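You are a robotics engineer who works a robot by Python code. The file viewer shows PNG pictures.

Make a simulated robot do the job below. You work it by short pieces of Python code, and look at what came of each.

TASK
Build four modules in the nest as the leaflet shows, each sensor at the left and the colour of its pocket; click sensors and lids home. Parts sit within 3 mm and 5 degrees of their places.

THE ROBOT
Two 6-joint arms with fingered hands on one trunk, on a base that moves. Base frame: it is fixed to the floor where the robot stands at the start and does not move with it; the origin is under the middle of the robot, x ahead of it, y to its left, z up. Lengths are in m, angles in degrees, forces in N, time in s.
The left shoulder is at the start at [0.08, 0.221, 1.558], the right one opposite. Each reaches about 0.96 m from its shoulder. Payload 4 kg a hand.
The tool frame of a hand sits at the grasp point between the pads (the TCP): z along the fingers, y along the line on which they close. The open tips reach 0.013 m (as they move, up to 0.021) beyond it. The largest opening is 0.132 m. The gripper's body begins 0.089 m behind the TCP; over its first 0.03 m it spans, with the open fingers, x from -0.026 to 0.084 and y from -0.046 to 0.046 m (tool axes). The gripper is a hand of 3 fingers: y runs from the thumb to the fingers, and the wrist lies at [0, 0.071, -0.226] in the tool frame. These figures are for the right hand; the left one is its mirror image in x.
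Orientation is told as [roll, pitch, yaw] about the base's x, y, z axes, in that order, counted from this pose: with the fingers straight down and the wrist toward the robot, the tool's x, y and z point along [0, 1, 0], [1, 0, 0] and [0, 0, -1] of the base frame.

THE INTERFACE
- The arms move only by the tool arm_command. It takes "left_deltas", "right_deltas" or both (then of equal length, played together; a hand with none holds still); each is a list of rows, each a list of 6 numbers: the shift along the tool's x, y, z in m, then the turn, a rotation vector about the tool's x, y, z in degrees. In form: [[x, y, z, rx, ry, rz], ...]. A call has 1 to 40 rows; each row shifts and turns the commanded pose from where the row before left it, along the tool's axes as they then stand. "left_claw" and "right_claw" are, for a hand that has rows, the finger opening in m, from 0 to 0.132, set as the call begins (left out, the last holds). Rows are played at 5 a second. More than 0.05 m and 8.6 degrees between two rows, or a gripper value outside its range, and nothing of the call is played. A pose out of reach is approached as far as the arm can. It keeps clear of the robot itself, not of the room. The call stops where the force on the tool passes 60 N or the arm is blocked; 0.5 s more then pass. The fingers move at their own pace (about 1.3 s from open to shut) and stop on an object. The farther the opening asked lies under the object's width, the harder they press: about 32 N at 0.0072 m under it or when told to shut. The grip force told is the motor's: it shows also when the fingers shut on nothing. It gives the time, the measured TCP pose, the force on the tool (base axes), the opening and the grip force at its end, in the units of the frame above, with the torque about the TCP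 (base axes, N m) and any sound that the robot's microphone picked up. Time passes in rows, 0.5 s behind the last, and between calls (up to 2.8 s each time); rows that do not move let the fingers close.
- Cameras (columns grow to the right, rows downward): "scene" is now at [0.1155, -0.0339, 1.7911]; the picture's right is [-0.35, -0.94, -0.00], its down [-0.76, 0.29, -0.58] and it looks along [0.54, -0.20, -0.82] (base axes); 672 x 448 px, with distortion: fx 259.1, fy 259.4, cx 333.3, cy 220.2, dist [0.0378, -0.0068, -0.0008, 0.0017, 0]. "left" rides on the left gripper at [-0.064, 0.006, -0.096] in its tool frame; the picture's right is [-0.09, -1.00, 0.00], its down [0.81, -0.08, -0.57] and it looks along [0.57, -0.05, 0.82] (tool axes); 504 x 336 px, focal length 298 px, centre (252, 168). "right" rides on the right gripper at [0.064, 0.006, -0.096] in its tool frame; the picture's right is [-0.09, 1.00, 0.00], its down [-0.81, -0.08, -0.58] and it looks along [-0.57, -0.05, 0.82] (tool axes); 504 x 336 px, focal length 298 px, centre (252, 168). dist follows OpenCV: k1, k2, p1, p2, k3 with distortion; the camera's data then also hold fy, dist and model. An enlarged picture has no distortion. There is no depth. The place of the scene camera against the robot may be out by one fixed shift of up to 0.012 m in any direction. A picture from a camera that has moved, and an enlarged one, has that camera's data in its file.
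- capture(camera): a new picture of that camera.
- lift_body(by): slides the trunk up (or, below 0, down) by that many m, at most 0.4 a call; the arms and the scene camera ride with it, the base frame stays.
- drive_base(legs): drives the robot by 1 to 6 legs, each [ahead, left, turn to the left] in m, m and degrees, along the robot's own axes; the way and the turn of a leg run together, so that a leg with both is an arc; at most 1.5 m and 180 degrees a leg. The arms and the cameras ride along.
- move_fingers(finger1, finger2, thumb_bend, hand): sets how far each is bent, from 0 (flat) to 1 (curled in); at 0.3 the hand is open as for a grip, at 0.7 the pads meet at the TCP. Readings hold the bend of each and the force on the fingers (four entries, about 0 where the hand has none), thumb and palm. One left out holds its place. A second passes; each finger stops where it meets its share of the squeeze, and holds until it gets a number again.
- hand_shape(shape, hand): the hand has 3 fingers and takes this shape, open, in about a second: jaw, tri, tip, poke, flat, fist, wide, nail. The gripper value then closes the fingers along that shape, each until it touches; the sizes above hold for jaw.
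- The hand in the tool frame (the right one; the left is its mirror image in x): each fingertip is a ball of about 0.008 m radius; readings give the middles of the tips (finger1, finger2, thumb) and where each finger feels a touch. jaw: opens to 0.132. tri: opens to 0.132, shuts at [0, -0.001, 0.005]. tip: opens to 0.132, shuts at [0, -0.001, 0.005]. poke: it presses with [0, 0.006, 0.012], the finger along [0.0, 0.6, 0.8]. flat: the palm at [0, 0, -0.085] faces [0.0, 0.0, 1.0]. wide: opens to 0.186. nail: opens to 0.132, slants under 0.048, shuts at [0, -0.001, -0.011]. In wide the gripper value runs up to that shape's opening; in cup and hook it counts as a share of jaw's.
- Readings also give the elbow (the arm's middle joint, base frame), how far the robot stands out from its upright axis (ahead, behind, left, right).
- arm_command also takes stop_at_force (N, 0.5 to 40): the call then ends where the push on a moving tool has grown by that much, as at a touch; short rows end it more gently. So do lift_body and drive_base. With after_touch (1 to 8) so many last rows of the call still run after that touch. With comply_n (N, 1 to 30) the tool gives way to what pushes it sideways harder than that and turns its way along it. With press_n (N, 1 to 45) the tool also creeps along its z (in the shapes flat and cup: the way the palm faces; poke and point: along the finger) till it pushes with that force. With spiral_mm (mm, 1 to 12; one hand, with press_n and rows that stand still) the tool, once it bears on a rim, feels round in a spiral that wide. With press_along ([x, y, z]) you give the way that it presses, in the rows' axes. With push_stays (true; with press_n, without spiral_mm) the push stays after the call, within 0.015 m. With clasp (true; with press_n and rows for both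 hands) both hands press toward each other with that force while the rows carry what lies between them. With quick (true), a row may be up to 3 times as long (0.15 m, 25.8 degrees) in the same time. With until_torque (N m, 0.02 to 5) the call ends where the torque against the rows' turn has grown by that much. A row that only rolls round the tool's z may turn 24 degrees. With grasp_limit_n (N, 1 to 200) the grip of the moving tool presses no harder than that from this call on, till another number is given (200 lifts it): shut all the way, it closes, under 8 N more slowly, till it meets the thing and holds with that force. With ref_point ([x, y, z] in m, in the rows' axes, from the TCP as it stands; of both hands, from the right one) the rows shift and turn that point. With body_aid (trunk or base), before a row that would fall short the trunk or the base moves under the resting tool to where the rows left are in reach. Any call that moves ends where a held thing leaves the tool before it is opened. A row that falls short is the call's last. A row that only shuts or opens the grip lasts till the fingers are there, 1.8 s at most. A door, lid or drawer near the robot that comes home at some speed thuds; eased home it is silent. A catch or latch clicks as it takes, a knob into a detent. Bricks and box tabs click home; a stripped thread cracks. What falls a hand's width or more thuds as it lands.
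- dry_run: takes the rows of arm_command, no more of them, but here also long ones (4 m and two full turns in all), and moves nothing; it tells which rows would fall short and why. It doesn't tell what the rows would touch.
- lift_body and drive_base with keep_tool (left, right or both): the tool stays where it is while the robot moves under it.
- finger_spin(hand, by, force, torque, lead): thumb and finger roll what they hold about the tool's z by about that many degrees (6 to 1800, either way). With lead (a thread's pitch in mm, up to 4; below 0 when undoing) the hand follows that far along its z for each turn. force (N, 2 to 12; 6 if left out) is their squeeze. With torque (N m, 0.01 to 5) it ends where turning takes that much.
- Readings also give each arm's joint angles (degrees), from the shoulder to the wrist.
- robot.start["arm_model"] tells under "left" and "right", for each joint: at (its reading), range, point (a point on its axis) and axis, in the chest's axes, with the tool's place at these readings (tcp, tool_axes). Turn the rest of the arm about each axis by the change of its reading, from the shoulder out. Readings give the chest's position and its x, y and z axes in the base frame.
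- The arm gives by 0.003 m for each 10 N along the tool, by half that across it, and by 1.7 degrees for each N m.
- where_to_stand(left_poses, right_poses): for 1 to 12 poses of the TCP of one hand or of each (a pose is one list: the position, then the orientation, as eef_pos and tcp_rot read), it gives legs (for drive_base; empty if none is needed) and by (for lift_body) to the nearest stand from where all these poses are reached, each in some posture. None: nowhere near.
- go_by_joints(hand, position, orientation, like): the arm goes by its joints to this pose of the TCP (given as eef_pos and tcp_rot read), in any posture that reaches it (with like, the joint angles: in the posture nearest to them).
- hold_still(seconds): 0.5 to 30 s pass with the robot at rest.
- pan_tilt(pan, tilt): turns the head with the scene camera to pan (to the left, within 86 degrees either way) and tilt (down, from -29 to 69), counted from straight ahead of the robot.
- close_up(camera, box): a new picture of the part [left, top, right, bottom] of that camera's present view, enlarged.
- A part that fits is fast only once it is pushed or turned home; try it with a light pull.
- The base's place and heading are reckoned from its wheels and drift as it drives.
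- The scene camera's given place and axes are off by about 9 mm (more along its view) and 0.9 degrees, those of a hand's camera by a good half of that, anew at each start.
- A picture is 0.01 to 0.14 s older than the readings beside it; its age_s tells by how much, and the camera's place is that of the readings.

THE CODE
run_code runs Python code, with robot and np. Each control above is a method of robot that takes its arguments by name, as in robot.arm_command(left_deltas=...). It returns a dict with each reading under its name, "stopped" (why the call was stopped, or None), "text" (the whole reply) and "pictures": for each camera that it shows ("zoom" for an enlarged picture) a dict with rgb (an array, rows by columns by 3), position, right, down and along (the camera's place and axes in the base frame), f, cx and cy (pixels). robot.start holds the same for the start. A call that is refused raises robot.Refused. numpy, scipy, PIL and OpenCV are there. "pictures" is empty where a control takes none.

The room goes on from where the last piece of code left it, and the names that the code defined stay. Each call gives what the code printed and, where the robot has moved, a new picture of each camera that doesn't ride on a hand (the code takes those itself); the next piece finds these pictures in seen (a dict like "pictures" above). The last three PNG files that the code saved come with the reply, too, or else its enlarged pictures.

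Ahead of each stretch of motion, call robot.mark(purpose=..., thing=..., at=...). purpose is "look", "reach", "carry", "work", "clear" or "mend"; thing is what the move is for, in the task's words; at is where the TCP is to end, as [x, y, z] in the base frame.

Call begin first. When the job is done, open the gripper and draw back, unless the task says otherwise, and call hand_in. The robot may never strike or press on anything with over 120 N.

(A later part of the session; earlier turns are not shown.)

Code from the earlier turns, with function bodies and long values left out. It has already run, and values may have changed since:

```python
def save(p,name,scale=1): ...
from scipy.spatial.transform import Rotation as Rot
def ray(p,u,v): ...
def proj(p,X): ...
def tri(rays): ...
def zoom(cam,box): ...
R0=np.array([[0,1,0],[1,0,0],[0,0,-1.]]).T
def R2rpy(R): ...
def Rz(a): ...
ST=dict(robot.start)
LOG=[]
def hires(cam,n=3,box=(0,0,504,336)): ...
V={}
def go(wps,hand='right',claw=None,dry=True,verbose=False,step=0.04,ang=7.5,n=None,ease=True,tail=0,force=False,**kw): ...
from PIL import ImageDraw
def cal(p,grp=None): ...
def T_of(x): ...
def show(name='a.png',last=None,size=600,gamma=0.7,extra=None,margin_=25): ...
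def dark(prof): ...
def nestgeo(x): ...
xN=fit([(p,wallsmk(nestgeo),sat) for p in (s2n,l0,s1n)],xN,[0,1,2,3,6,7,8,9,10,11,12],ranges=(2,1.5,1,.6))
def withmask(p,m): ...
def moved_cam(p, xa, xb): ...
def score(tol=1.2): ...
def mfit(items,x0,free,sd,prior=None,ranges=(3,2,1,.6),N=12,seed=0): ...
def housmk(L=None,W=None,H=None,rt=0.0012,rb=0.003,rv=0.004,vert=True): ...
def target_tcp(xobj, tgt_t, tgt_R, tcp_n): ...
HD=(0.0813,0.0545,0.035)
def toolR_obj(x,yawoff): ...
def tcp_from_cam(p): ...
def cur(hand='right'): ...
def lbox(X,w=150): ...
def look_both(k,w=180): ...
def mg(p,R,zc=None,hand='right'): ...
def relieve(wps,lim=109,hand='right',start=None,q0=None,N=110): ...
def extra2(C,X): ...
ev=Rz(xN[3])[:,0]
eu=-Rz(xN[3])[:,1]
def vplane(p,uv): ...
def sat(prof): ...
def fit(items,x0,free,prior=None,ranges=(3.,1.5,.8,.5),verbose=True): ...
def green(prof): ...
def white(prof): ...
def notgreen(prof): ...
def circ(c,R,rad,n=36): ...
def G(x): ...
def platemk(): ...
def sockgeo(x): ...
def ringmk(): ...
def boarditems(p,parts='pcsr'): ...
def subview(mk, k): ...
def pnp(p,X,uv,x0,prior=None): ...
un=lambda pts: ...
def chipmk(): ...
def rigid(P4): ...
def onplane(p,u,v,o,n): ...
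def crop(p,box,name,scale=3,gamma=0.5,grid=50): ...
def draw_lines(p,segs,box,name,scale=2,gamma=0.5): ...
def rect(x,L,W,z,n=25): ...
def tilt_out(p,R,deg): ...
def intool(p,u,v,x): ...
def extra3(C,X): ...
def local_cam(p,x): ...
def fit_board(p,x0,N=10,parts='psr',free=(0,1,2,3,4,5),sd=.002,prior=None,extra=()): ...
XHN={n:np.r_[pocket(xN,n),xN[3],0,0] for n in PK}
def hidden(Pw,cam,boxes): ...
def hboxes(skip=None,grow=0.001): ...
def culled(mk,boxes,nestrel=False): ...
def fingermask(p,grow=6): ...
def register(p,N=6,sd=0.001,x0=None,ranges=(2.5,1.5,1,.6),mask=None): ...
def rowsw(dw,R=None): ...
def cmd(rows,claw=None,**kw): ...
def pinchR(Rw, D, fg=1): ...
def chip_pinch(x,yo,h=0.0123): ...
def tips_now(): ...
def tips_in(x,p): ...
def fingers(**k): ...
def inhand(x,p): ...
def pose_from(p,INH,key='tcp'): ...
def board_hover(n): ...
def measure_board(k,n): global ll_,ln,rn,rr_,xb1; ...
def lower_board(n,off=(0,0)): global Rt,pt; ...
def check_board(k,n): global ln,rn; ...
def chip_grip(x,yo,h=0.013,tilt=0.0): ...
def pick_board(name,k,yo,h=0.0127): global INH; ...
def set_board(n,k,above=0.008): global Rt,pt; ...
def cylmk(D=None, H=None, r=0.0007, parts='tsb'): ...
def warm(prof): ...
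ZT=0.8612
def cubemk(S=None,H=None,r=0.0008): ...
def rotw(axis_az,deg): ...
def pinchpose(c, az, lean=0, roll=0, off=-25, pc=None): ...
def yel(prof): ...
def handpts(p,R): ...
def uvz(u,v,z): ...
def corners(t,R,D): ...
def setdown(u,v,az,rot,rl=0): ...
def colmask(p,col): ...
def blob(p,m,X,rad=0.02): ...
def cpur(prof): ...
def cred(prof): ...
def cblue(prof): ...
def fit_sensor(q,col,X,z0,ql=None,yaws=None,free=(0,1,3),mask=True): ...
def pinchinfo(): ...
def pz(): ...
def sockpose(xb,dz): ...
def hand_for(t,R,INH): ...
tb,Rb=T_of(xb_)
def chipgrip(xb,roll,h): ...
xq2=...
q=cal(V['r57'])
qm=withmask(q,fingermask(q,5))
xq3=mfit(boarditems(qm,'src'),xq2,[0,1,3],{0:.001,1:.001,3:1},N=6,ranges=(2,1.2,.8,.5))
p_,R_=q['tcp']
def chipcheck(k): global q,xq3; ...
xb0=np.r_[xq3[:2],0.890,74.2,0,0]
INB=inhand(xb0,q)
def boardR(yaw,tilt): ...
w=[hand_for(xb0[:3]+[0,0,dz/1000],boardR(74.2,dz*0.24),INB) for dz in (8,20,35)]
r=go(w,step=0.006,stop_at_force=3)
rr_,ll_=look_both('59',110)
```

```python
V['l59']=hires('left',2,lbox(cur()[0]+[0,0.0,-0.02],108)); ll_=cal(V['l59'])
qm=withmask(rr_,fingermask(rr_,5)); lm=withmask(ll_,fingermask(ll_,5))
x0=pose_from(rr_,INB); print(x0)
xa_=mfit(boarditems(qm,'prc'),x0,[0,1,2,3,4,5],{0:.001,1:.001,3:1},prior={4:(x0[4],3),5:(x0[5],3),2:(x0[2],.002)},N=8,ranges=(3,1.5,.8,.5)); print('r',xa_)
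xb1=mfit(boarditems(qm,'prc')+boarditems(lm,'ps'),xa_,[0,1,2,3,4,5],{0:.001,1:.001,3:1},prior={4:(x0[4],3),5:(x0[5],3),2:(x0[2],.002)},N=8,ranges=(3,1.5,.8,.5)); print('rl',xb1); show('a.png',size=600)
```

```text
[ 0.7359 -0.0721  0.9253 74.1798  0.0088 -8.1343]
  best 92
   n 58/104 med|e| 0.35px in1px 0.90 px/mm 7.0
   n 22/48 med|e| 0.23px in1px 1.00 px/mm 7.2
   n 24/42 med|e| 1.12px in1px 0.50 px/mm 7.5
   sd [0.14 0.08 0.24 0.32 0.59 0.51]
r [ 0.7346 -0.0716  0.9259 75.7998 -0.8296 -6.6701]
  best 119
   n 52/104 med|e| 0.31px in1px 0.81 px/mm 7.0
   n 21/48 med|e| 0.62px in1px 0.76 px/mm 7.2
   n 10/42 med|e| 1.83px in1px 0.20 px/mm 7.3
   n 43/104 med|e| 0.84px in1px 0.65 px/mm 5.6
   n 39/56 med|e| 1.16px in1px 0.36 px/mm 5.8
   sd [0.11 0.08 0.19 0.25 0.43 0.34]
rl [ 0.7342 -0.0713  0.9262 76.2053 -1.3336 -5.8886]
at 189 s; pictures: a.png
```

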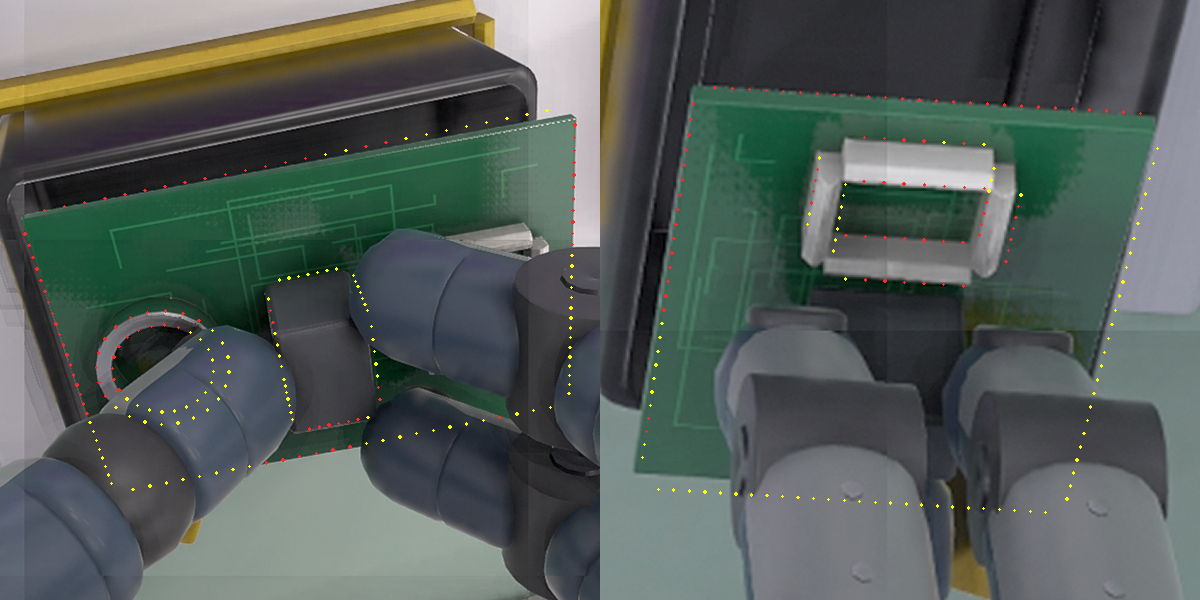

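```python
rn,xa=register(rr_,N=3); V['l59w']=hires('left',2,lbox(cur()[0]+[0,0.03,-0.04],180)); lw=cal(V['l59w']); lnw,xl=register(lw,N=3); ln=moved_cam(ll_,xl,xN)
qm=withmask(rn,fingermask(rn,5)); lm=withmask(ln,fingermask(ln,5))
res=[]
for t in (-6,-9,-12):
  for dz in (-0.002,0,0.002):
    x=fit(boarditems(qm,'prc')+boarditems(lm,'ps'),np.r_[0.7355,-0.0715,0.925+dz,75.5,0,t],[0,1,2,3,4,5],ranges=(3,2,1,.5),verbose=False); res.append((score(),x))
res.sort(key=lambda a:-a[0]); print([(s,x.round(4)) for s,x in res[:4]])
xb1=fit(boarditems(qm,'prc')+boarditems(lm,'ps'),res[0][1],[0,1,2,3,4,5],ranges=(1,.5)); print(xb1); show('a.png',size=600)
INB=inhand(xb1,dict(tcp=rn['tcp_n'])); print(INB[0],R2rpy(INB[1]@R0)*0,Rot.from_matrix(INB[1]).as_euler('xyz',degrees=True))
```

```text
best 71
   n 72/161 med|e| 0.09px in1px 0.99 px/mm 6.0
   sd [0.32 0.47 0.8  0.1  0.19 0.2 ]
  nest seen at [-0.3  -0.58  0.07] [-0.02 -0.   -0.  ]
  best 98
   n 111/251 med|e| 0.15px in1px 0.88 px/mm 3.3
   sd [0.17 0.7  0.69 0.09 0.13 0.2 ]
  nest seen at [-1.39 -0.25 -0.06] [-0.03  0.   -0.01]
[(np.int64(156), array([ 0.7348, -0.071 ,  0.9259, 75.5838, -0.8471, -6.2378])), (np.int64(156), array([ 0.7349, -0.071 ,  0.9259, 75.6458, -0.8188, -6.346 ])), (np.int64(155), array([ 0.7348, -0.071 ,  0.9259, 75.5719, -0.837 , -6.2167])), (np.int64(155), array([ 0.7348, -0.071 ,  0.9259, 75.5684, -0.8403, -6.2176]))]
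   n 59/104 med|e| 0.34px in1px 0.92 px/mm 7.0
   n 22/48 med|e| 0.49px in1px 1.00 px/mm 7.2
   n 21/42 med|e| 1.72px in1px 0.29 px/mm 7.3
   n 41/104 med|e| 0.51px in1px 0.83 px/mm 5.6
   n 50/56 med|e| 0.66px in1px 0.74 px/mm 5.8
   sd [0.09 0.08 0.18 0.21 0.39 0.32]
[ 0.7348 -0.071   0.9259 75.5104 -0.8092 -6.1045]
[0.0005 0.     0.02  ] [ 0. -0.  0.] [179.3636  -5.5057  86.9811]
at 189 s; pictures: a.png
```

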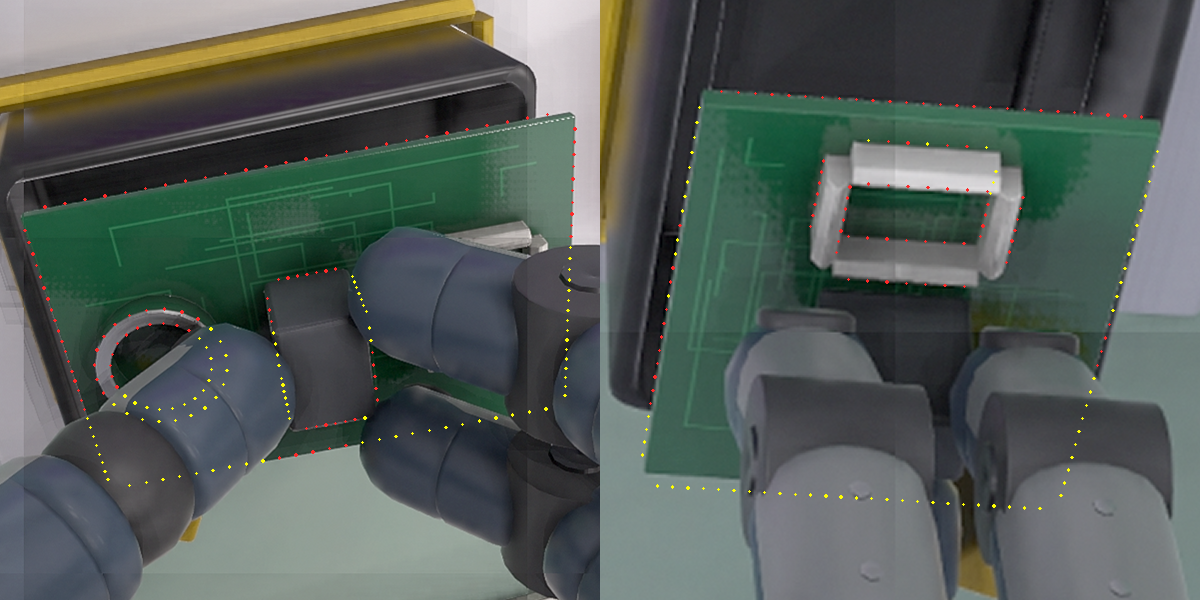

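```python
def untile(p,xy,size=600,margin_=25):
    uv=np.vstack([proj(p,a[1]) for a in fit.last if a[0] is p]); lo=uv.min(0)-margin_; hi=uv.max(0)+margin_; c=(lo+hi)/2; w=(hi-lo).max(); lo=c-w/2
    return lo+np.array(xy)*w/size
A,e=tri([ray(qm,*untile(qm,(24,214))),ray(lm,*untile(lm,(45,471)))]); B,e2=tri([ray(qm,*untile(qm,(576,118))),ray(lm,*untile(lm,(102,101)))])
print(A,e,B,e2,np.linalg.norm(A-B),np.degrees(np.arcsin((B-A)[2]/np.linalg.norm(A-B))))
t_,Rb_=T_of(xb1); print(t_+Rb_@[-.0365,.0231,0],t_+Rb_@[.0365,.0231,0])
```

```text
[ 0.7039 -0.1001  0.92  ] [np.float64(0.00011823505433061045), np.float64(0.00011823505433061766)] [ 0.7218 -0.0298  0.9291] [np.float64(0.0003496550102669132), np.float64(0.0003496550102667792)] 0.07308901209622543 7.1242780471458795
[ 0.7034 -0.1003  0.9217] [ 0.7215 -0.03    0.9295]
at 189 s; pictures: none, as the robot has not moved
```

```python
xb1=np.r_[0.7351,-0.0709,0.9249,75.5,-0.8,-7.1]; INB=inhand(xb1,dict(tcp=rn['tcp_n']))
END=np.array([-0.0365,0,-0.002])
def endpose(u,v,h,tilt,yaw=75.5):
    R=boardR(yaw,tilt); return hand_for(uvz(u,v,ZT+h)-R@END,R,INB)
t_,Rb_=T_of(xb1); e0=t_+Rb_@END; print(e0@eu,e0@ev,e0[2]-ZT)
w=[endpose(0.737,0.06,0.058,8),endpose(0.745,0.01,0.050,10),endpose(0.75,-0.018,0.025,14),endpose(0.75,-0.022,0.004,20)]
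print([mg(*a) for a in w],[mg(*endpose(0.75,-0.022,0.002,t)) for t in (35,45,55)])
r=go(w,step=0.018)
print(ST['right_fingertips'],ST['right_finger forces'],r.get('right_touch'))
V['r60']=hires('right',3); V['l60']=hires('left',2,lbox(cur()[0]+[0,-0.01,-0.02],108)); crop(V['r60'],(300,100,1300,800),'a.png',scale=1.2,gamma=0.7,grid=100); save(V['l60'],'b.png',1)
```

```text
0.7281027827520401 0.09108503298577028 0.05720407568027863
['2(j5,el96)', '7(j5,el100)', '16(j5,el99)', '23(j5,el97)'] ['32(j5,el97)', '35(j5,el94)', '35(j5,el88)']
right rows 10 ik (np.float64(1.0), 5, 0) [ -5. -14.   0.  97. -13. -92. -64.]
t 191.9 stopped None | pos [0.7246, -0.1973, 0.8972] rot [1.9, -24.5, 72.2] F [0.6, 0.8, 0.2] open 0.0094 grip 3.8 q [-5.1, -14.1, 0.0, 96.9, -13.1, -91.3, -63.2]
  extra {'right_touch': [[0.0091, 0.0063, 0.0054], [-0.0065, 0.0069, 0.0058], [0.0001, -0.0056, 0.0047]], "right joints allow a turn about the tool's z of": [70.0, -90.0]}
  err mm [ 0.3 -1.  -1.6] deg [-0.03 -0.23  0.06]
[[0.0118, 0.0117, 0.0047], [-0.0117, 0.0124, 0.0048], [0.0004, -0.0126, 0.0041]] [2.0, 1.1, 0.1, 0.1, 3.2, 0.1] [[0.0091, 0.0063, 0.0054], [-0.0065, 0.0069, 0.0058], [0.0001, -0.0056, 0.0047]]
at 192 s; pictures: scene, a.png, b.png
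```

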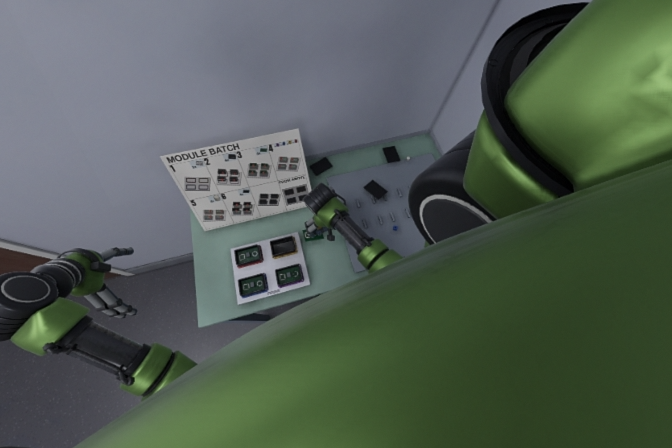

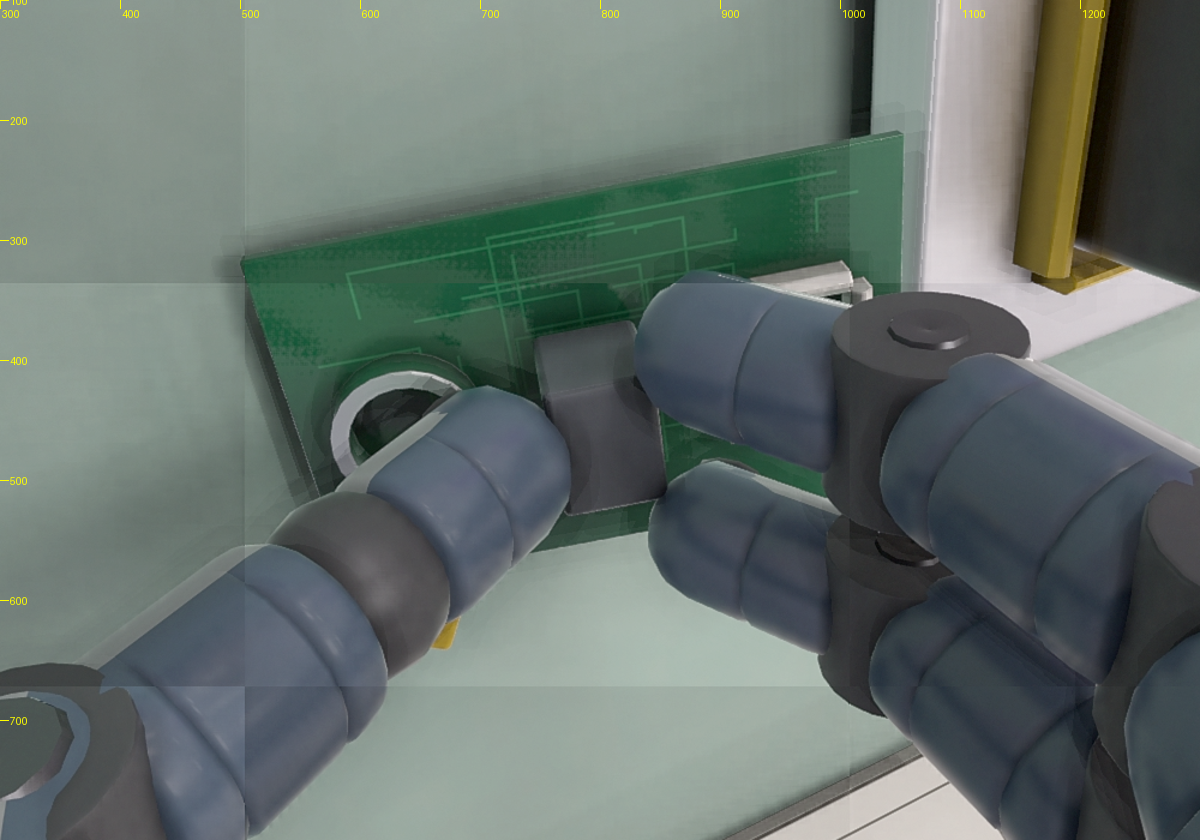

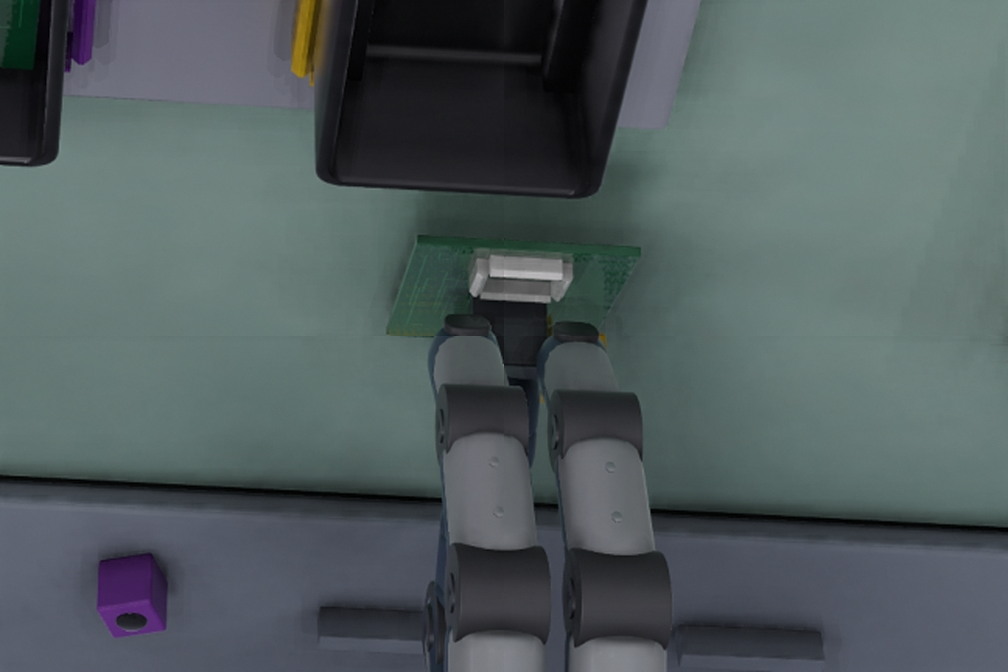

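```python
w=[endpose(0.75,-0.022,0.003,t) for t in (30,40,48,55)]
r=go(w,step=0.01,ang=4.5,tail=1)
print(ST['right_fingertips'],ST['right_finger forces'],r.get('right_touch'),[l for l in r['text'].split('\n') if 'sound' in l or 'hear' in l])
V['r61']=hires('right',3); V['l61']=hires('left',2,lbox(cur()[0]+[0,-0.01,-0.02],108)); crop(V['r61'],(100,100,1300,900),'a.png',scale=1.0,gamma=0.7,grid=100); save(V['l61'],'b.png',1)
```

```text
right rows 11 ik (np.float64(25.1), 5, 0) [  28.  -14.    0.   88.   19.  -80. -102.]
t 194.5 stopped None | pos [0.7178, -0.2194, 0.9052] rot [5.4, -59.4, 69.9] F [0.2, 0.3, -0.5] open 0.0094 grip 3.8 q [27.3, -14.8, 0.0, 88.6, 19.3, -79.7, -101.6]
  extra {'right_touch': [[0.0084, 0.0064, 0.0054], [-0.0076, 0.0071, 0.0062], [0.0009, -0.0062, 0.0045]], "right joints allow a turn about the tool's z of": [60.0, -60.0]}
  err mm [1.1 0.2 0.9] deg [-0.07 -0.26  0.09]
[[0.0118, 0.0117, 0.0047], [-0.0117, 0.0124, 0.0048], [0.0004, -0.0126, 0.0041]] [1.9, 1.2, 0.0, 0.0, 3.1, 0.1] [[0.0084, 0.0064, 0.0054], [-0.0076, 0.0071, 0.0062], [0.0009, -0.0062, 0.0045]] []
at 195 s; pictures: scene, a.png, b.png
```

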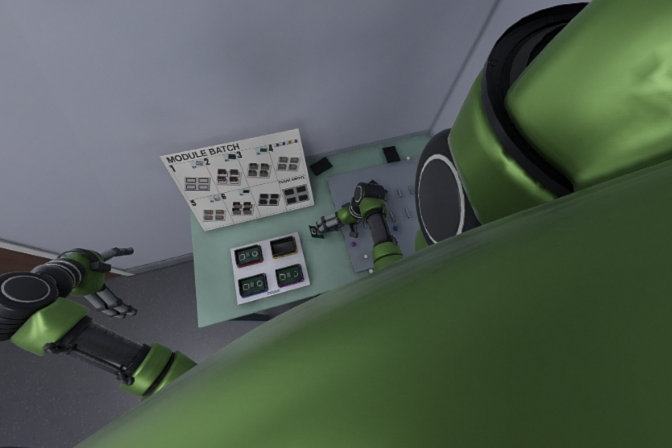

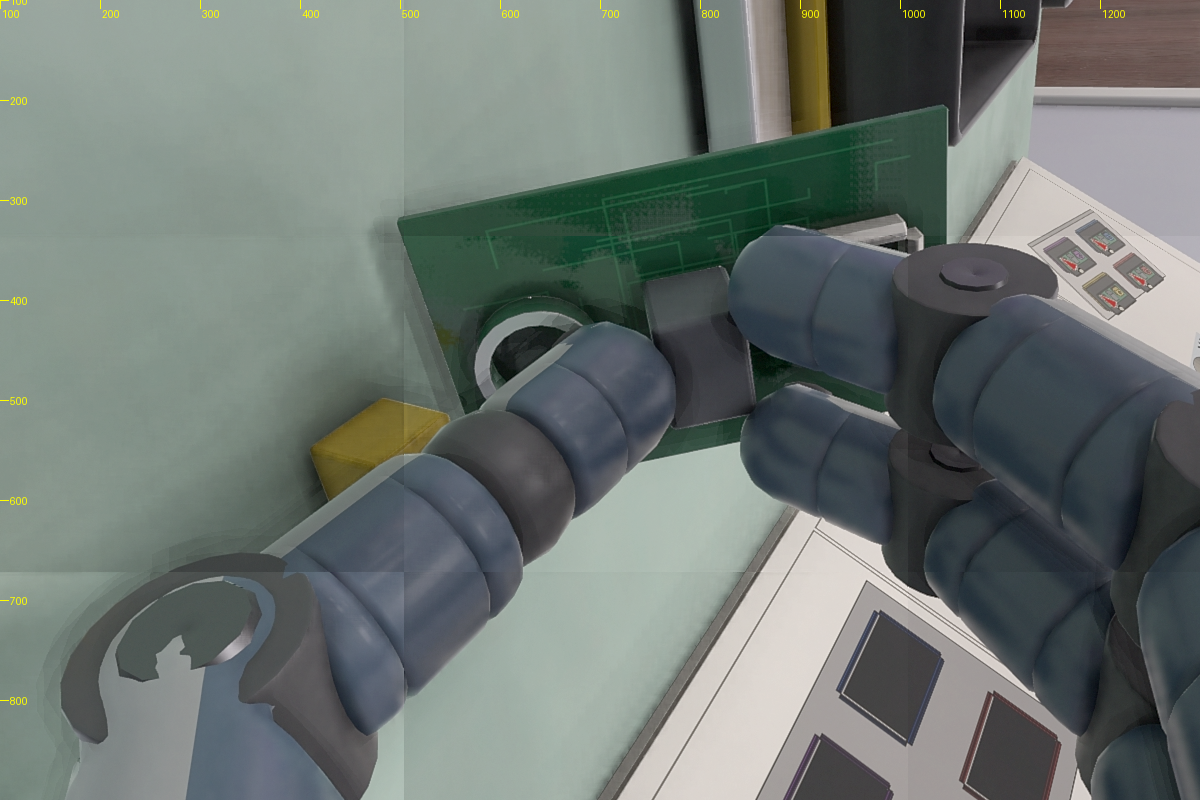

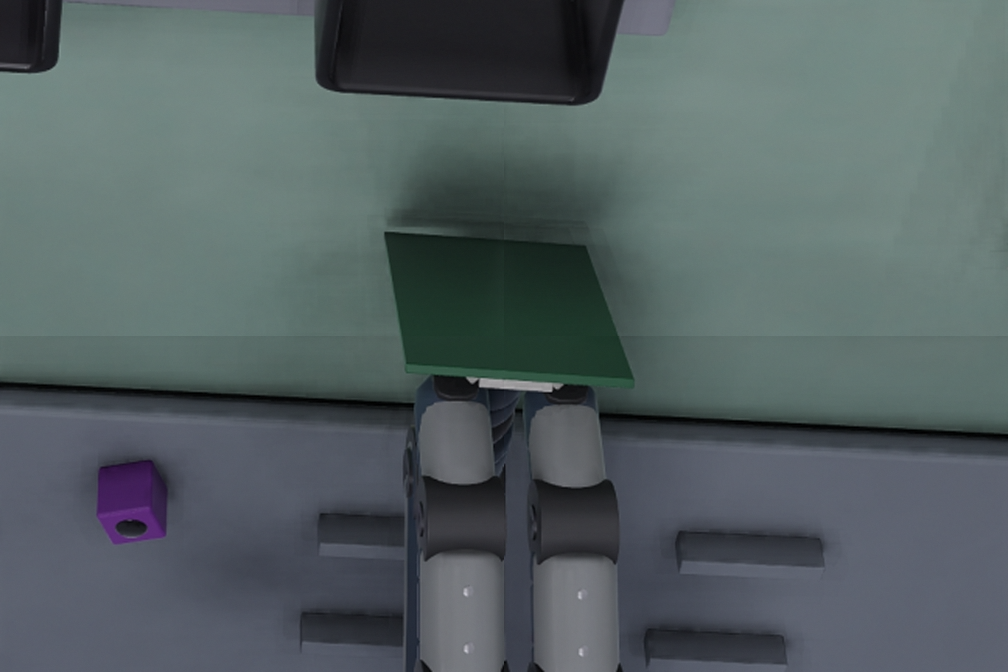

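```python
print(XHN['yel'])
def boardpose(c,z,tilt,yaw=74.5): return hand_for(np.r_[c[:2],z],boardR(yaw,tilt),INB)
hc=XHN['yel'][:3]
w=[endpose(0.748,-0.018,0.018,45),endpose(0.742,-0.002,0.046,22),endpose(0.735,0.045,0.058,10,75),boardpose(hc,0.9235,7.0)]
print([mg(*a) for a in w])
r=go(w,step=0.022,ang=7)
print(ST['right_fingertips'],ST['right_finger forces'])
V['r62']=hires('right',3); rr_=cal(V['r62']); V['l62']=hires('left',3,lbox(cur()[0]+[0,0.02,-0.03],162)); ll_=cal(V['l62'])
rn,xa=register(rr_,N=3); ln,xl=register(ll_,N=3); qm=withmask(rn,fingermask(rn,5)); lm=withmask(ln,fingermask(ln,5))
x0=pose_from(rn,INB,'tcp_n'); print(x0)
x=mfit(boarditems(qm,'pr')+boarditems(lm,'ps'),x0,[0,1,2,3,4,5],{0:.001,1:.001,3:1},prior={4:(x0[4],1),5:(x0[5],.5),2:(x0[2],.001)},N=6,ranges=(2,1.2,.8,.5)); print(x,(x[:3]-hc)@Rz(74.5)*1000); show('a.png',size=600)
save(V['l62'],'b.png',0.7)
```

```text
[ 0.737  -0.0723  0.8762 74.5845  0.      0.    ]
['33(j5,el97)', '17(j5,el105)', '4(j5,el99)', '1(j5,el92)']
right rows 12 ik (np.float64(0.8), 5, 11) [ -31.   -1.    0.   92.  -17. -114.  -41.]
t 197.5 stopped None | pos [0.7341, -0.0758, 0.9436] rot [1.7, -11.8, 71.0] F [-0.2, 0.0, -0.4] open 0.0078 grip 3.8 q [-31.4, -1.2, 0.0, 92.4, -16.4, -114.6, -40.0]
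  extra {'right_touch': [[0.0086, 0.005, 0.0057], [-0.0069, 0.0066, 0.0071], [0.0012, -0.0061, 0.0065]], "right joints allow a turn about the tool's z of": [0.0, -130.0]}
  err mm [-1.   1.6 -0.2] deg [ 0.36  0.33 -0.12]
[[0.0117, 0.011, 0.0048], [-0.0117, 0.0124, 0.0048], [0.0004, -0.0126, 0.0041]] [2.3, 0.7, 0.1, 0.1, 2.8, 0.0]
  best 68
   n 68/161 med|e| 0.11px in1px 1.00 px/mm 6.1
   sd [0.24 0.34 0.59 0.11 0.19 0.2 ]
  nest seen at [-1.11 -0.29 -0.4 ] [-0.01  0.01 -0.  ]
  best 85
   n 128/251 med|e| 0.41px in1px 0.70 px/mm 5.6
   sd [0.19 0.63 0.63 0.12 0.14 0.2 ]
  nest seen at [-1.4  -0.21 -0.28] [-0.01  0.01 -0.04]
[ 0.737  -0.0703  0.9237 74.3373  0.4032 -7.2537]
  best 73
   n 52/104 med|e| 0.53px in1px 0.73 px/mm 7.0
   n 15/48 med|e| 1.14px in1px 0.40 px/mm 7.2
   n 21/104 med|e| 0.82px in1px 0.57 px/mm 5.6
   n 13/56 med|e| 0.80px in1px 0.62 px/mm 5.8
   sd [0.11 0.11 0.25 0.24 0.73 0.4 ]
[ 0.7359 -0.0683  0.9248 77.1554  0.868  -7.5407] [ 3.5251  2.0699 48.5255]
at 198 s; pictures: scene, a.png, b.png
```

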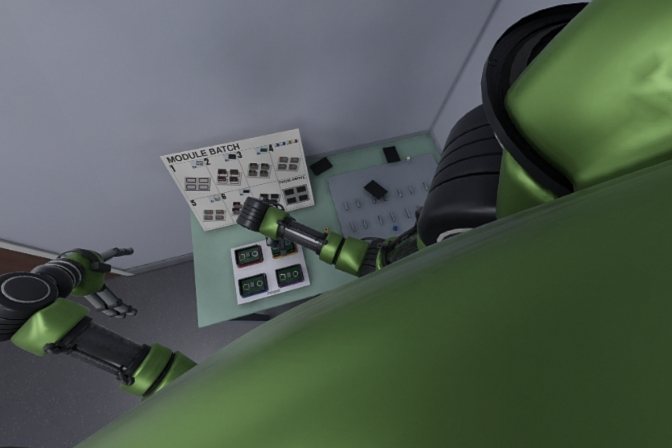

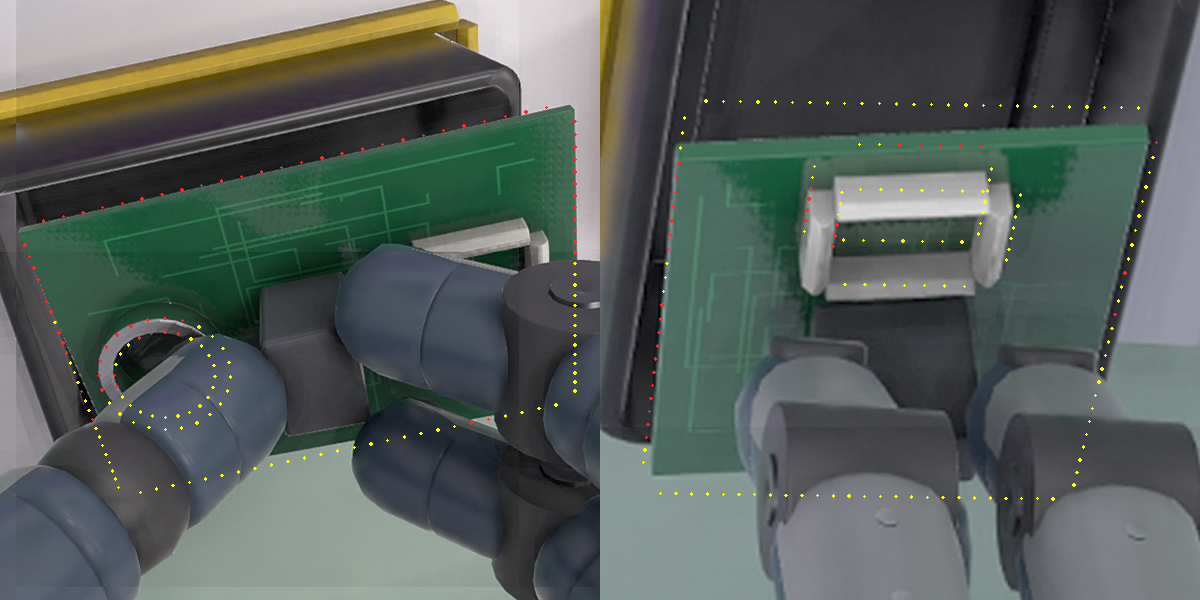

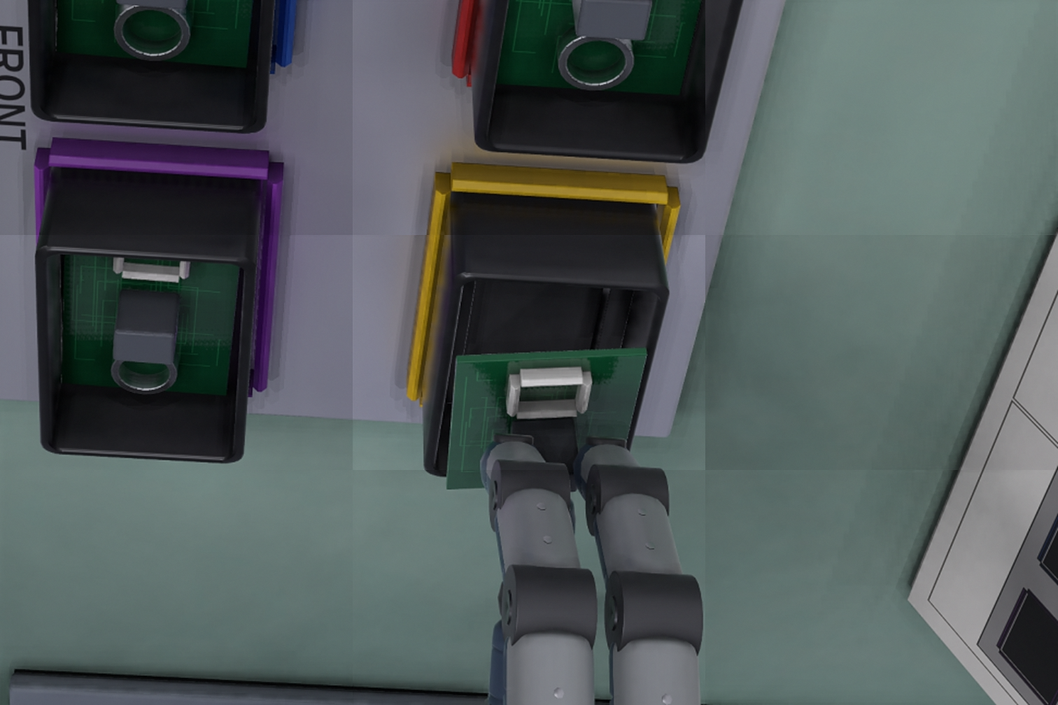

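```python
A,e=tri([ray(qm,*untile(qm,(22,230))),ray(lm,*untile(lm,(52,474)))]); B,e2=tri([ray(qm,*untile(qm,(575,109))),ray(lm,*untile(lm,(79,157)))])
print(A,e,B,e2,np.linalg.norm(A-B),np.degrees(np.arcsin((B-A)[2]/np.linalg.norm(A-B))),np.degrees(np.arctan2((B-A)[1],(B-A)[0])))
res=[]
for t in (-11,-13,-15):
  for rx in (-3,0,3):
    x0=np.r_[(A+B)/2,np.degrees(np.arctan2((B-A)[1],(B-A)[0])),rx,t]; x0[:3]-=T_of(x0)[1][:,1]*0.0231
    x=fit(boarditems(qm,'prs')+boarditems(lm,'ps'),x0,[0,1,2,3,4,5],ranges=(3,2,1,.5),verbose=False); res.append((score(),x))
res.sort(key=lambda a:-a[0]); print([(s,x.round(4)) for s,x in res[:3]])
x=fit(boarditems(qm,'prs')+boarditems(lm,'ps'),res[0][1],[0,1,2,3,4,5],ranges=(1,.5)); print(x,(x[:3]-hc)@Rz(74.5)*1000); show('a.png',size=600); print(tips_in(x,dict(tcp=rn['tcp_n'])))
print(LOG[-1]['text'])
```

```text
[ 0.7062 -0.0987  0.9177] [np.float64(0.00020447505197546866), np.float64(0.0002044750519753247)] [ 0.7202 -0.0295  0.9331] [np.float64(5.2949305784548253e-05), np.float64(5.2949305784212266e-05)] 0.07236106992234263 12.32688314342501 78.57693567649704
[(np.int64(179), array([  0.7358,  -0.0688,   0.9241,  78.6993,   3.4268, -12.7718])), (np.int64(179), array([  0.7358,  -0.0688,   0.9241,  78.7006,   3.4441, -12.7801])), (np.int64(178), array([  0.7358,  -0.0688,   0.9241,  78.699 ,   3.4224, -12.7697]))]
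   n 63/104 med|e| 0.58px in1px 0.81 px/mm 7.0
   n 22/48 med|e| 1.32px in1px 0.36 px/mm 7.0
   n 13/56 med|e| 0.56px in1px 0.92 px/mm 7.2
   n 68/104 med|e| 0.56px in1px 0.85 px/mm 5.6
   n 44/56 med|e| 0.67px in1px 0.80 px/mm 5.8
   sd [0.06 0.08 0.13 0.17 0.32 0.19]
[  0.7358  -0.0688   0.9241  78.7019   3.4501 -12.7839] [ 3.0475  2.0977 47.9033]
[[ 11.4   9.4  15.4]
 [  9.8 -14.   16.8]
 [-13.5   1.3  17. ]]
time_s: 197.5
left_eef_pos: [0.762, 0.2774, 1.1459]
left_tcp_rot: [0.1, -0.1, 164.0]
left_force: [0.6, -0.4, 0.2]
left_moment: [-0.05, -0.02, -0.03]
left_opening: 0.1319
left_finger_force: 0.0
left_shape: jaw
left_bend: [0.3, 0.3, 0.3]
left_finger forces: [0.0, 0.0, 0.1, 0.1, 0.0, 0.0]
left_fingertips: [[-0.0117, 0.0735, 0.0049], [0.0122, 0.0742, 0.0049], [-0.0002, -0.0753, 0.0032]]
left_joint angles: [20.5, -4.7, 0.0, 129.5, 24.9, -92.2, 147.6]
left_elbow: [0.4162, 0.1726, 1.2097]
right_eef_pos: [0.7341, -0.0758, 0.9436]
right_tcp_rot: [1.7, -11.8, 71.0]
right_force: [-0.2, 0.0, -0.4]
right_moment: [0.0, -0.04, -0.01]
right_opening: 0.0078
right_finger_force: 3.8
right_shape: tip
right_bend: [0.68, 0.68, 0.68]
right_finger forces: [2.3, 0.7, 0.1, 0.1, 2.8, 0.0]
right_fingertips: [[0.0117, 0.011, 0.0048], [-0.0117, 0.0124, 0.0048], [0.0004, -0.0126, 0.0041]]
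right_touch: [[0.0086, 0.005, 0.0057], [-0.0069, 0.0066, 0.0071], [0.0012, -0.0061, 0.0065]]
right_joint angles: [-31.4, -1.2, 0.0, 92.4, -16.4, -114.6, -40.0]
right_elbow: [0.47, -0.2542, 1.2117]
right joints allow a turn about the tool's z of: [0.0, -130.0]
trunk travel left (down, up): [-0.838, 0.002]
robot x, y, heading: [0.3495, -0.0581, 4.7]
stands out: [0.522, 0.29, 0.394, 0.319]
chest position: [0.3505, -0.0576, 1.5866]
chest axes: [[0.9972, 0.0747, -0.0015], [-0.0747, 0.9972, -0.0005], [0.0014, 0.0006, 1.0]]
head pan, tilt: [-35.1, 68.7]
at 198 s; pictures: a.png
```

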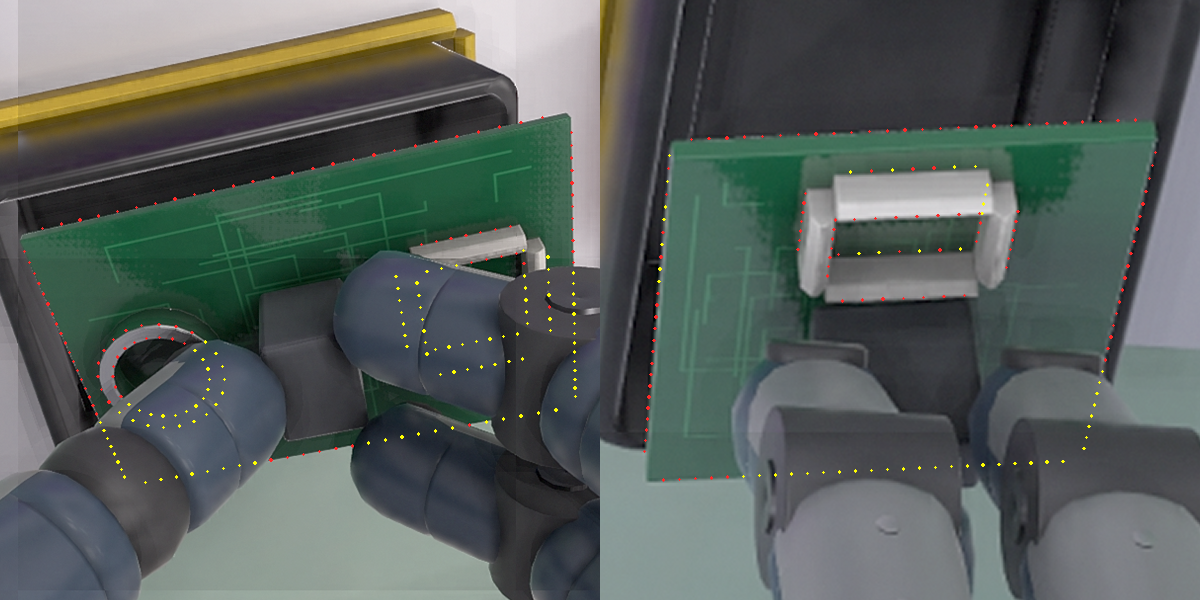

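```python
xb2=x.copy()
def bt(z,tilt,rx=1.0,yaw=75.2): 
    R=Rz(yaw)@Rot.from_euler('xy',[rx,-tilt],degrees=True).as_matrix(); return target_tcp(xb2,np.r_[hc[:2],z],R,rn['tcp_n'])
w=[bt(0.9255,15.0),bt(0.916,12.8)]; w2=[bt(0.905,10.3),bt(0.8945,7.8)]
print([mg(*a) for a in w+w2])
r=go(w,step=0.004,ang=2,stop_at_force=2)
print(ST['right_fingertips'],ST['right_finger forces'])
INB=inhand(xb2,dict(tcp=rn['tcp_n']))
def board_look(k):
    global rn,ln,qm,lm
    V['r'+k]=hires('right',3); rr_=cal(V['r'+k]); V['l'+k]=hires('left',3,lbox(cur()[0]+[0,0.02,-0.03],162)); ll_=cal(V['l'+k])
    rn,xa=register(rr_,N=3); ln,xl=register(ll_,N=3); qm=withmask(rn,fingermask(rn,5)); lm=withmask(ln,fingermask(ln,5))
    x0=pose_from(rn,INB,'tcp_n'); print(x0,(x0[:3]-hc)@Rz(74.5)*1000)
    x=mfit(boarditems(qm,'prs')+boarditems(lm,'ps'),x0,[0,1,2,3,4,5],{0:.001,1:.001,3:1},prior={4:(x0[4],2),5:(x0[5],2),2:(x0[2],.002)},N=6,ranges=(2,1.2,.8,.5)); print(x,(x[:3]-hc)@Rz(74.5)*1000); show('a.png',size=600); return x
x=board_look('63')
```

```text
['2(j5,el95)', '2(j5,el92)', '2(j5,el88)', '2(j5,el84)']
right rows 7 ik (np.float64(0.9), 5, 0) [ -31.   -2.    0.   92.  -16. -113.  -35.]
t 199.3 stopped None | pos [0.735, -0.0798, 0.9349] rot [-0.9, -11.9, 67.7] F [-0.2, -0.5, 0.6] open 0.0094 grip 3.6 q [-32.0, -2.3, 0.0, 92.3, -16.2, -113.0, -34.5]
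  extra {'right_touch': [[0.009, 0.0061, 0.006], [-0.0069, 0.0082, 0.0068], [0.001, -0.0053, 0.005]], "right joints allow a turn about the tool's z of": [0.0, -130.0]}
  err mm [ 1.9 -0.8 -0. ] deg [-0.18 -0.24  0.26]
[[0.0127, 0.0115, 0.0049], [-0.0117, 0.0124, 0.0048], [-0.0002, -0.0117, 0.0031]] [1.9, 0.9, 0.0, 0.0, 2.5, 0.0]
  best 60
   n 61/161 med|e| 0.09px in1px 0.98 px/mm 6.4
   sd [0.36 0.4  0.66 0.18 0.19 0.2 ]
  nest seen at [ 0.53 -0.83 -0.35] [0.   0.01 0.  ]
  best 84
   n 130/251 med|e| 0.41px in1px 0.70 px/mm 5.6
   sd [0.18 0.63 0.63 0.11 0.13 0.2 ]
  nest seen at [-1.39 -0.13 -0.31] [-0.    0.   -0.04]
[  0.7373  -0.0726   0.9159  75.5099   0.7205 -12.693 ] [-0.1886 -0.4097 39.6657]
  best 120
   n 60/104 med|e| 0.73px in1px 0.60 px/mm 7.0
   n 22/48 med|e| 0.73px in1px 0.82 px/mm 7.1
   n 15/56 med|e| 0.09px in1px 0.73 px/mm 7.1
   n 53/104 med|e| 0.76px in1px 0.60 px/mm 5.5
   n 47/56 med|e| 0.58px in1px 0.77 px/mm 5.7
   sd [0.08 0.08 0.15 0.18 0.37 0.23]
[ 0.7371 -0.0738  0.9161 75.1711  1.1999 -7.0687] [-1.4388 -0.5431 39.9127]
at 199 s; pictures: scene, a.png
```

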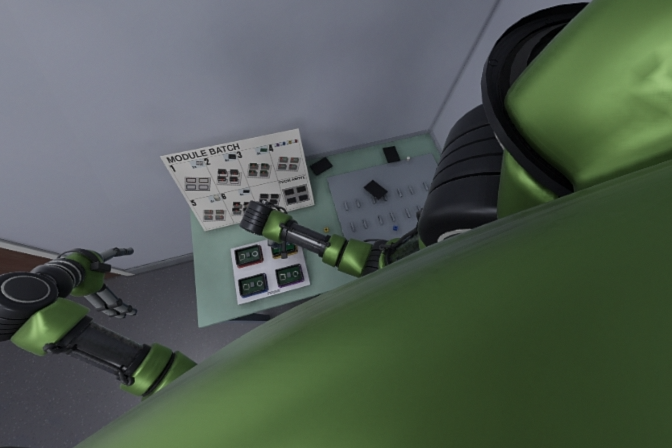

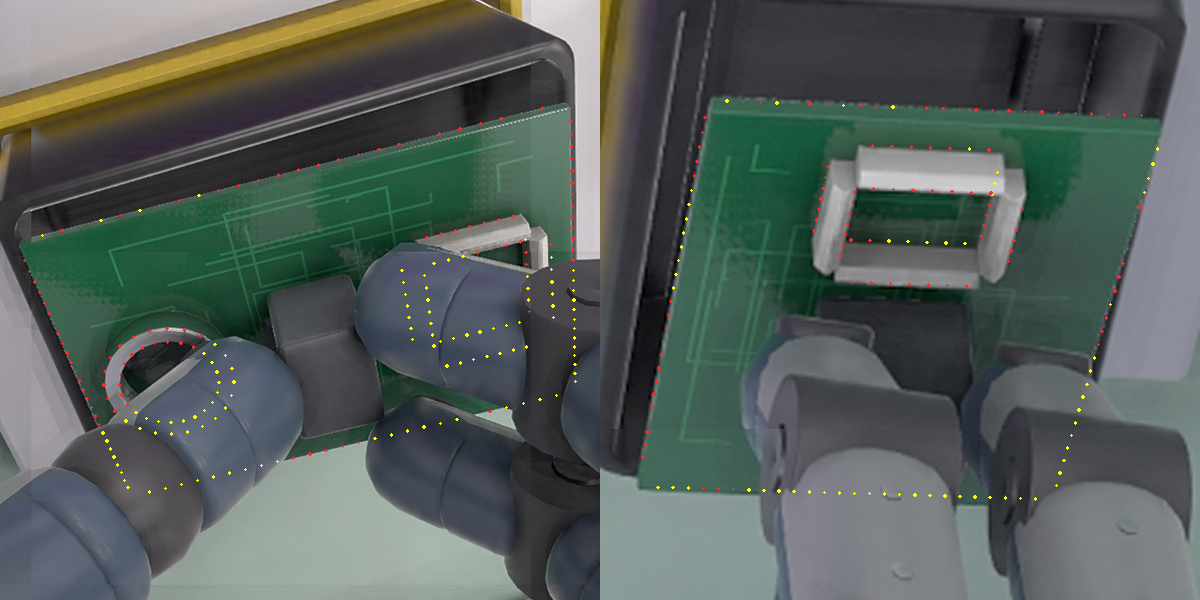

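```python
z=zoom('right',[140,70,236,134]); save(z,'a.png',2)
hm=withmask(rn,fingermask(rn,5))
xh=mfit([(hm,housmk(*HD),dark)],XHN['yel'],[0,1,3],{0:.0005,1:.0005,3:.5},N=5,ranges=(1.5,1,.6)); print(xh,(xh[:3]-hc)@Rz(74.5)*1000)
t_,Rh=T_of(XHN['yel']); inner=t_+np.array([[a*.03815,b*.02475,.035] for a,b in[(-1,-1),(-1,1),(1,1),(1,-1),(-1,-1)]])@Rh.T
im=crop(V['r63'],(400,150,1150,600),'b.png',scale=1.8,gamma=0.6,grid=0); d=ImageDraw.Draw(im); d.line([tuple((u-[400,150])*1.8) for u in proj(rn,inner)],fill=(255,0,0)); im.save('b.png')
```

```text
  best 56
   n 84/132 med|e| 0.44px in1px 0.71 px/mm 6.4
   sd [0.09 0.11 0.24]
[ 0.7359 -0.072   0.8762 74.6433  0.      0.    ] [-0.0647  1.0745  0.    ]
at 199 s; pictures: a.png, b.png
```

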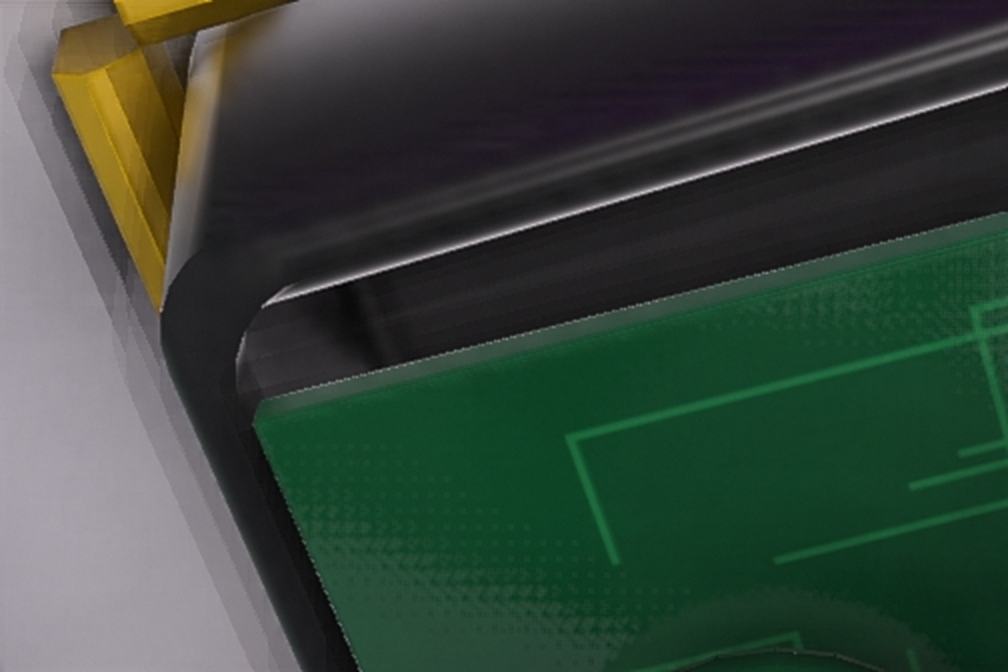

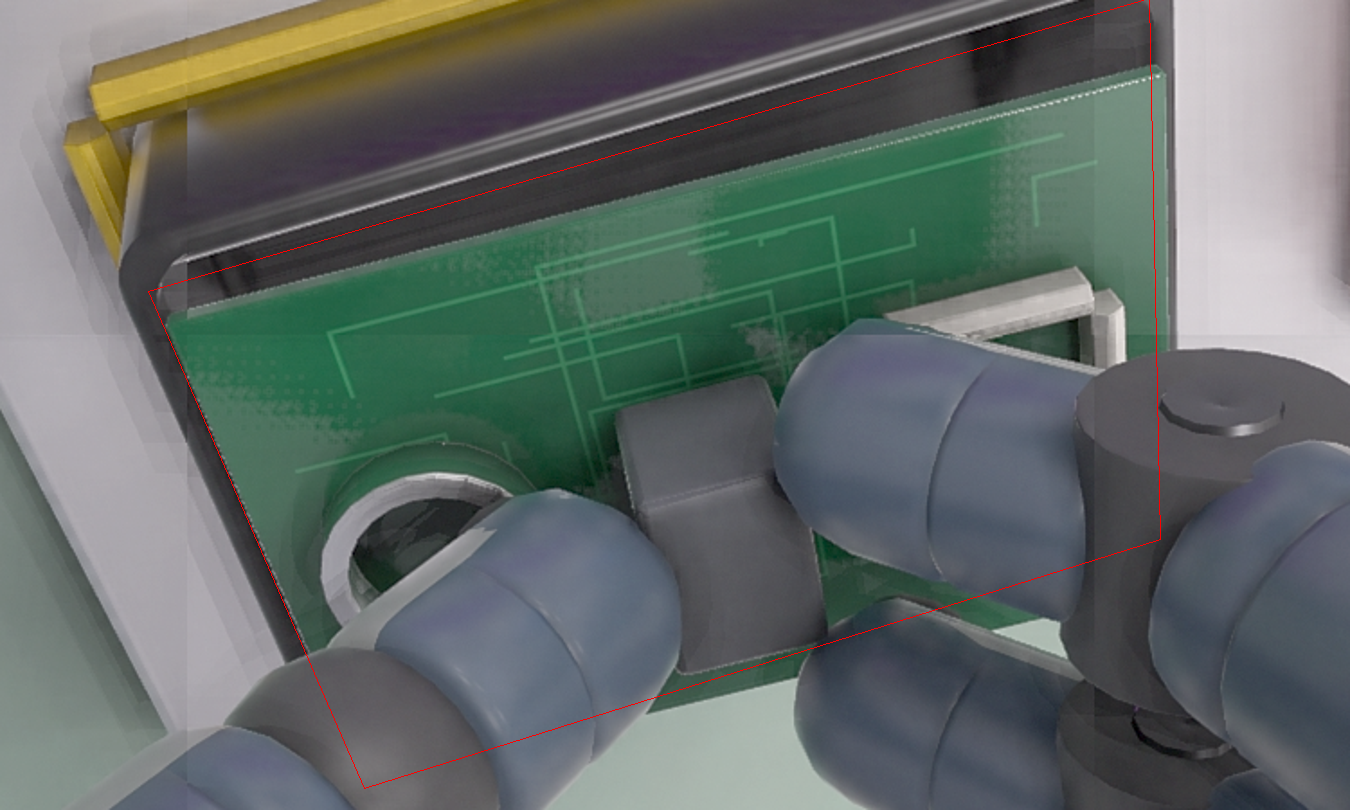

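```python
xhl=mfit([(lm,housmk(*HD),dark)],XHN['yel'],[0,1,3],{0:.0005,1:.0005,3:.5},N=5,ranges=(1.5,1,.6)); print(xhl,(xhl[:3]-hc)@Rz(74.5)*1000); show('a.png',size=700)
def rimline(p,xh,box,name,scale):
    t_,Rh=T_of(xh); im=crop(p,box,name,scale=scale,gamma=0.6,grid=0); d=ImageDraw.Draw(im)
    for l,w_ in ((.03815,.02475),(.04065,.02725)):
        P=t_+np.array([[a*l,b*w_,.035] for a,b in[(-1,-1),(-1,1),(1,1),(1,-1),(-1,-1)]])@Rh.T
        d.line([tuple((u-box[:2])*scale) for u in proj(p,P)],fill=(255,0,0))
    im.save(name)
u,v=proj(ln,hc+[0,0,.035])[0].astype(int); rimline(ln,xhl,(u-220,v-220,u+220,v+220),'b.png',2.2)
```

```text
best 38
   n 43/132 med|e| 0.52px in1px 0.79 px/mm 5.3
   sd [0.13 0.3  0.35]
[ 0.7385 -0.0723  0.8762 75.1135  0.      0.    ] [ 0.4048 -1.5038  0.    ]
at 199 s; pictures: a.png, b.png
```

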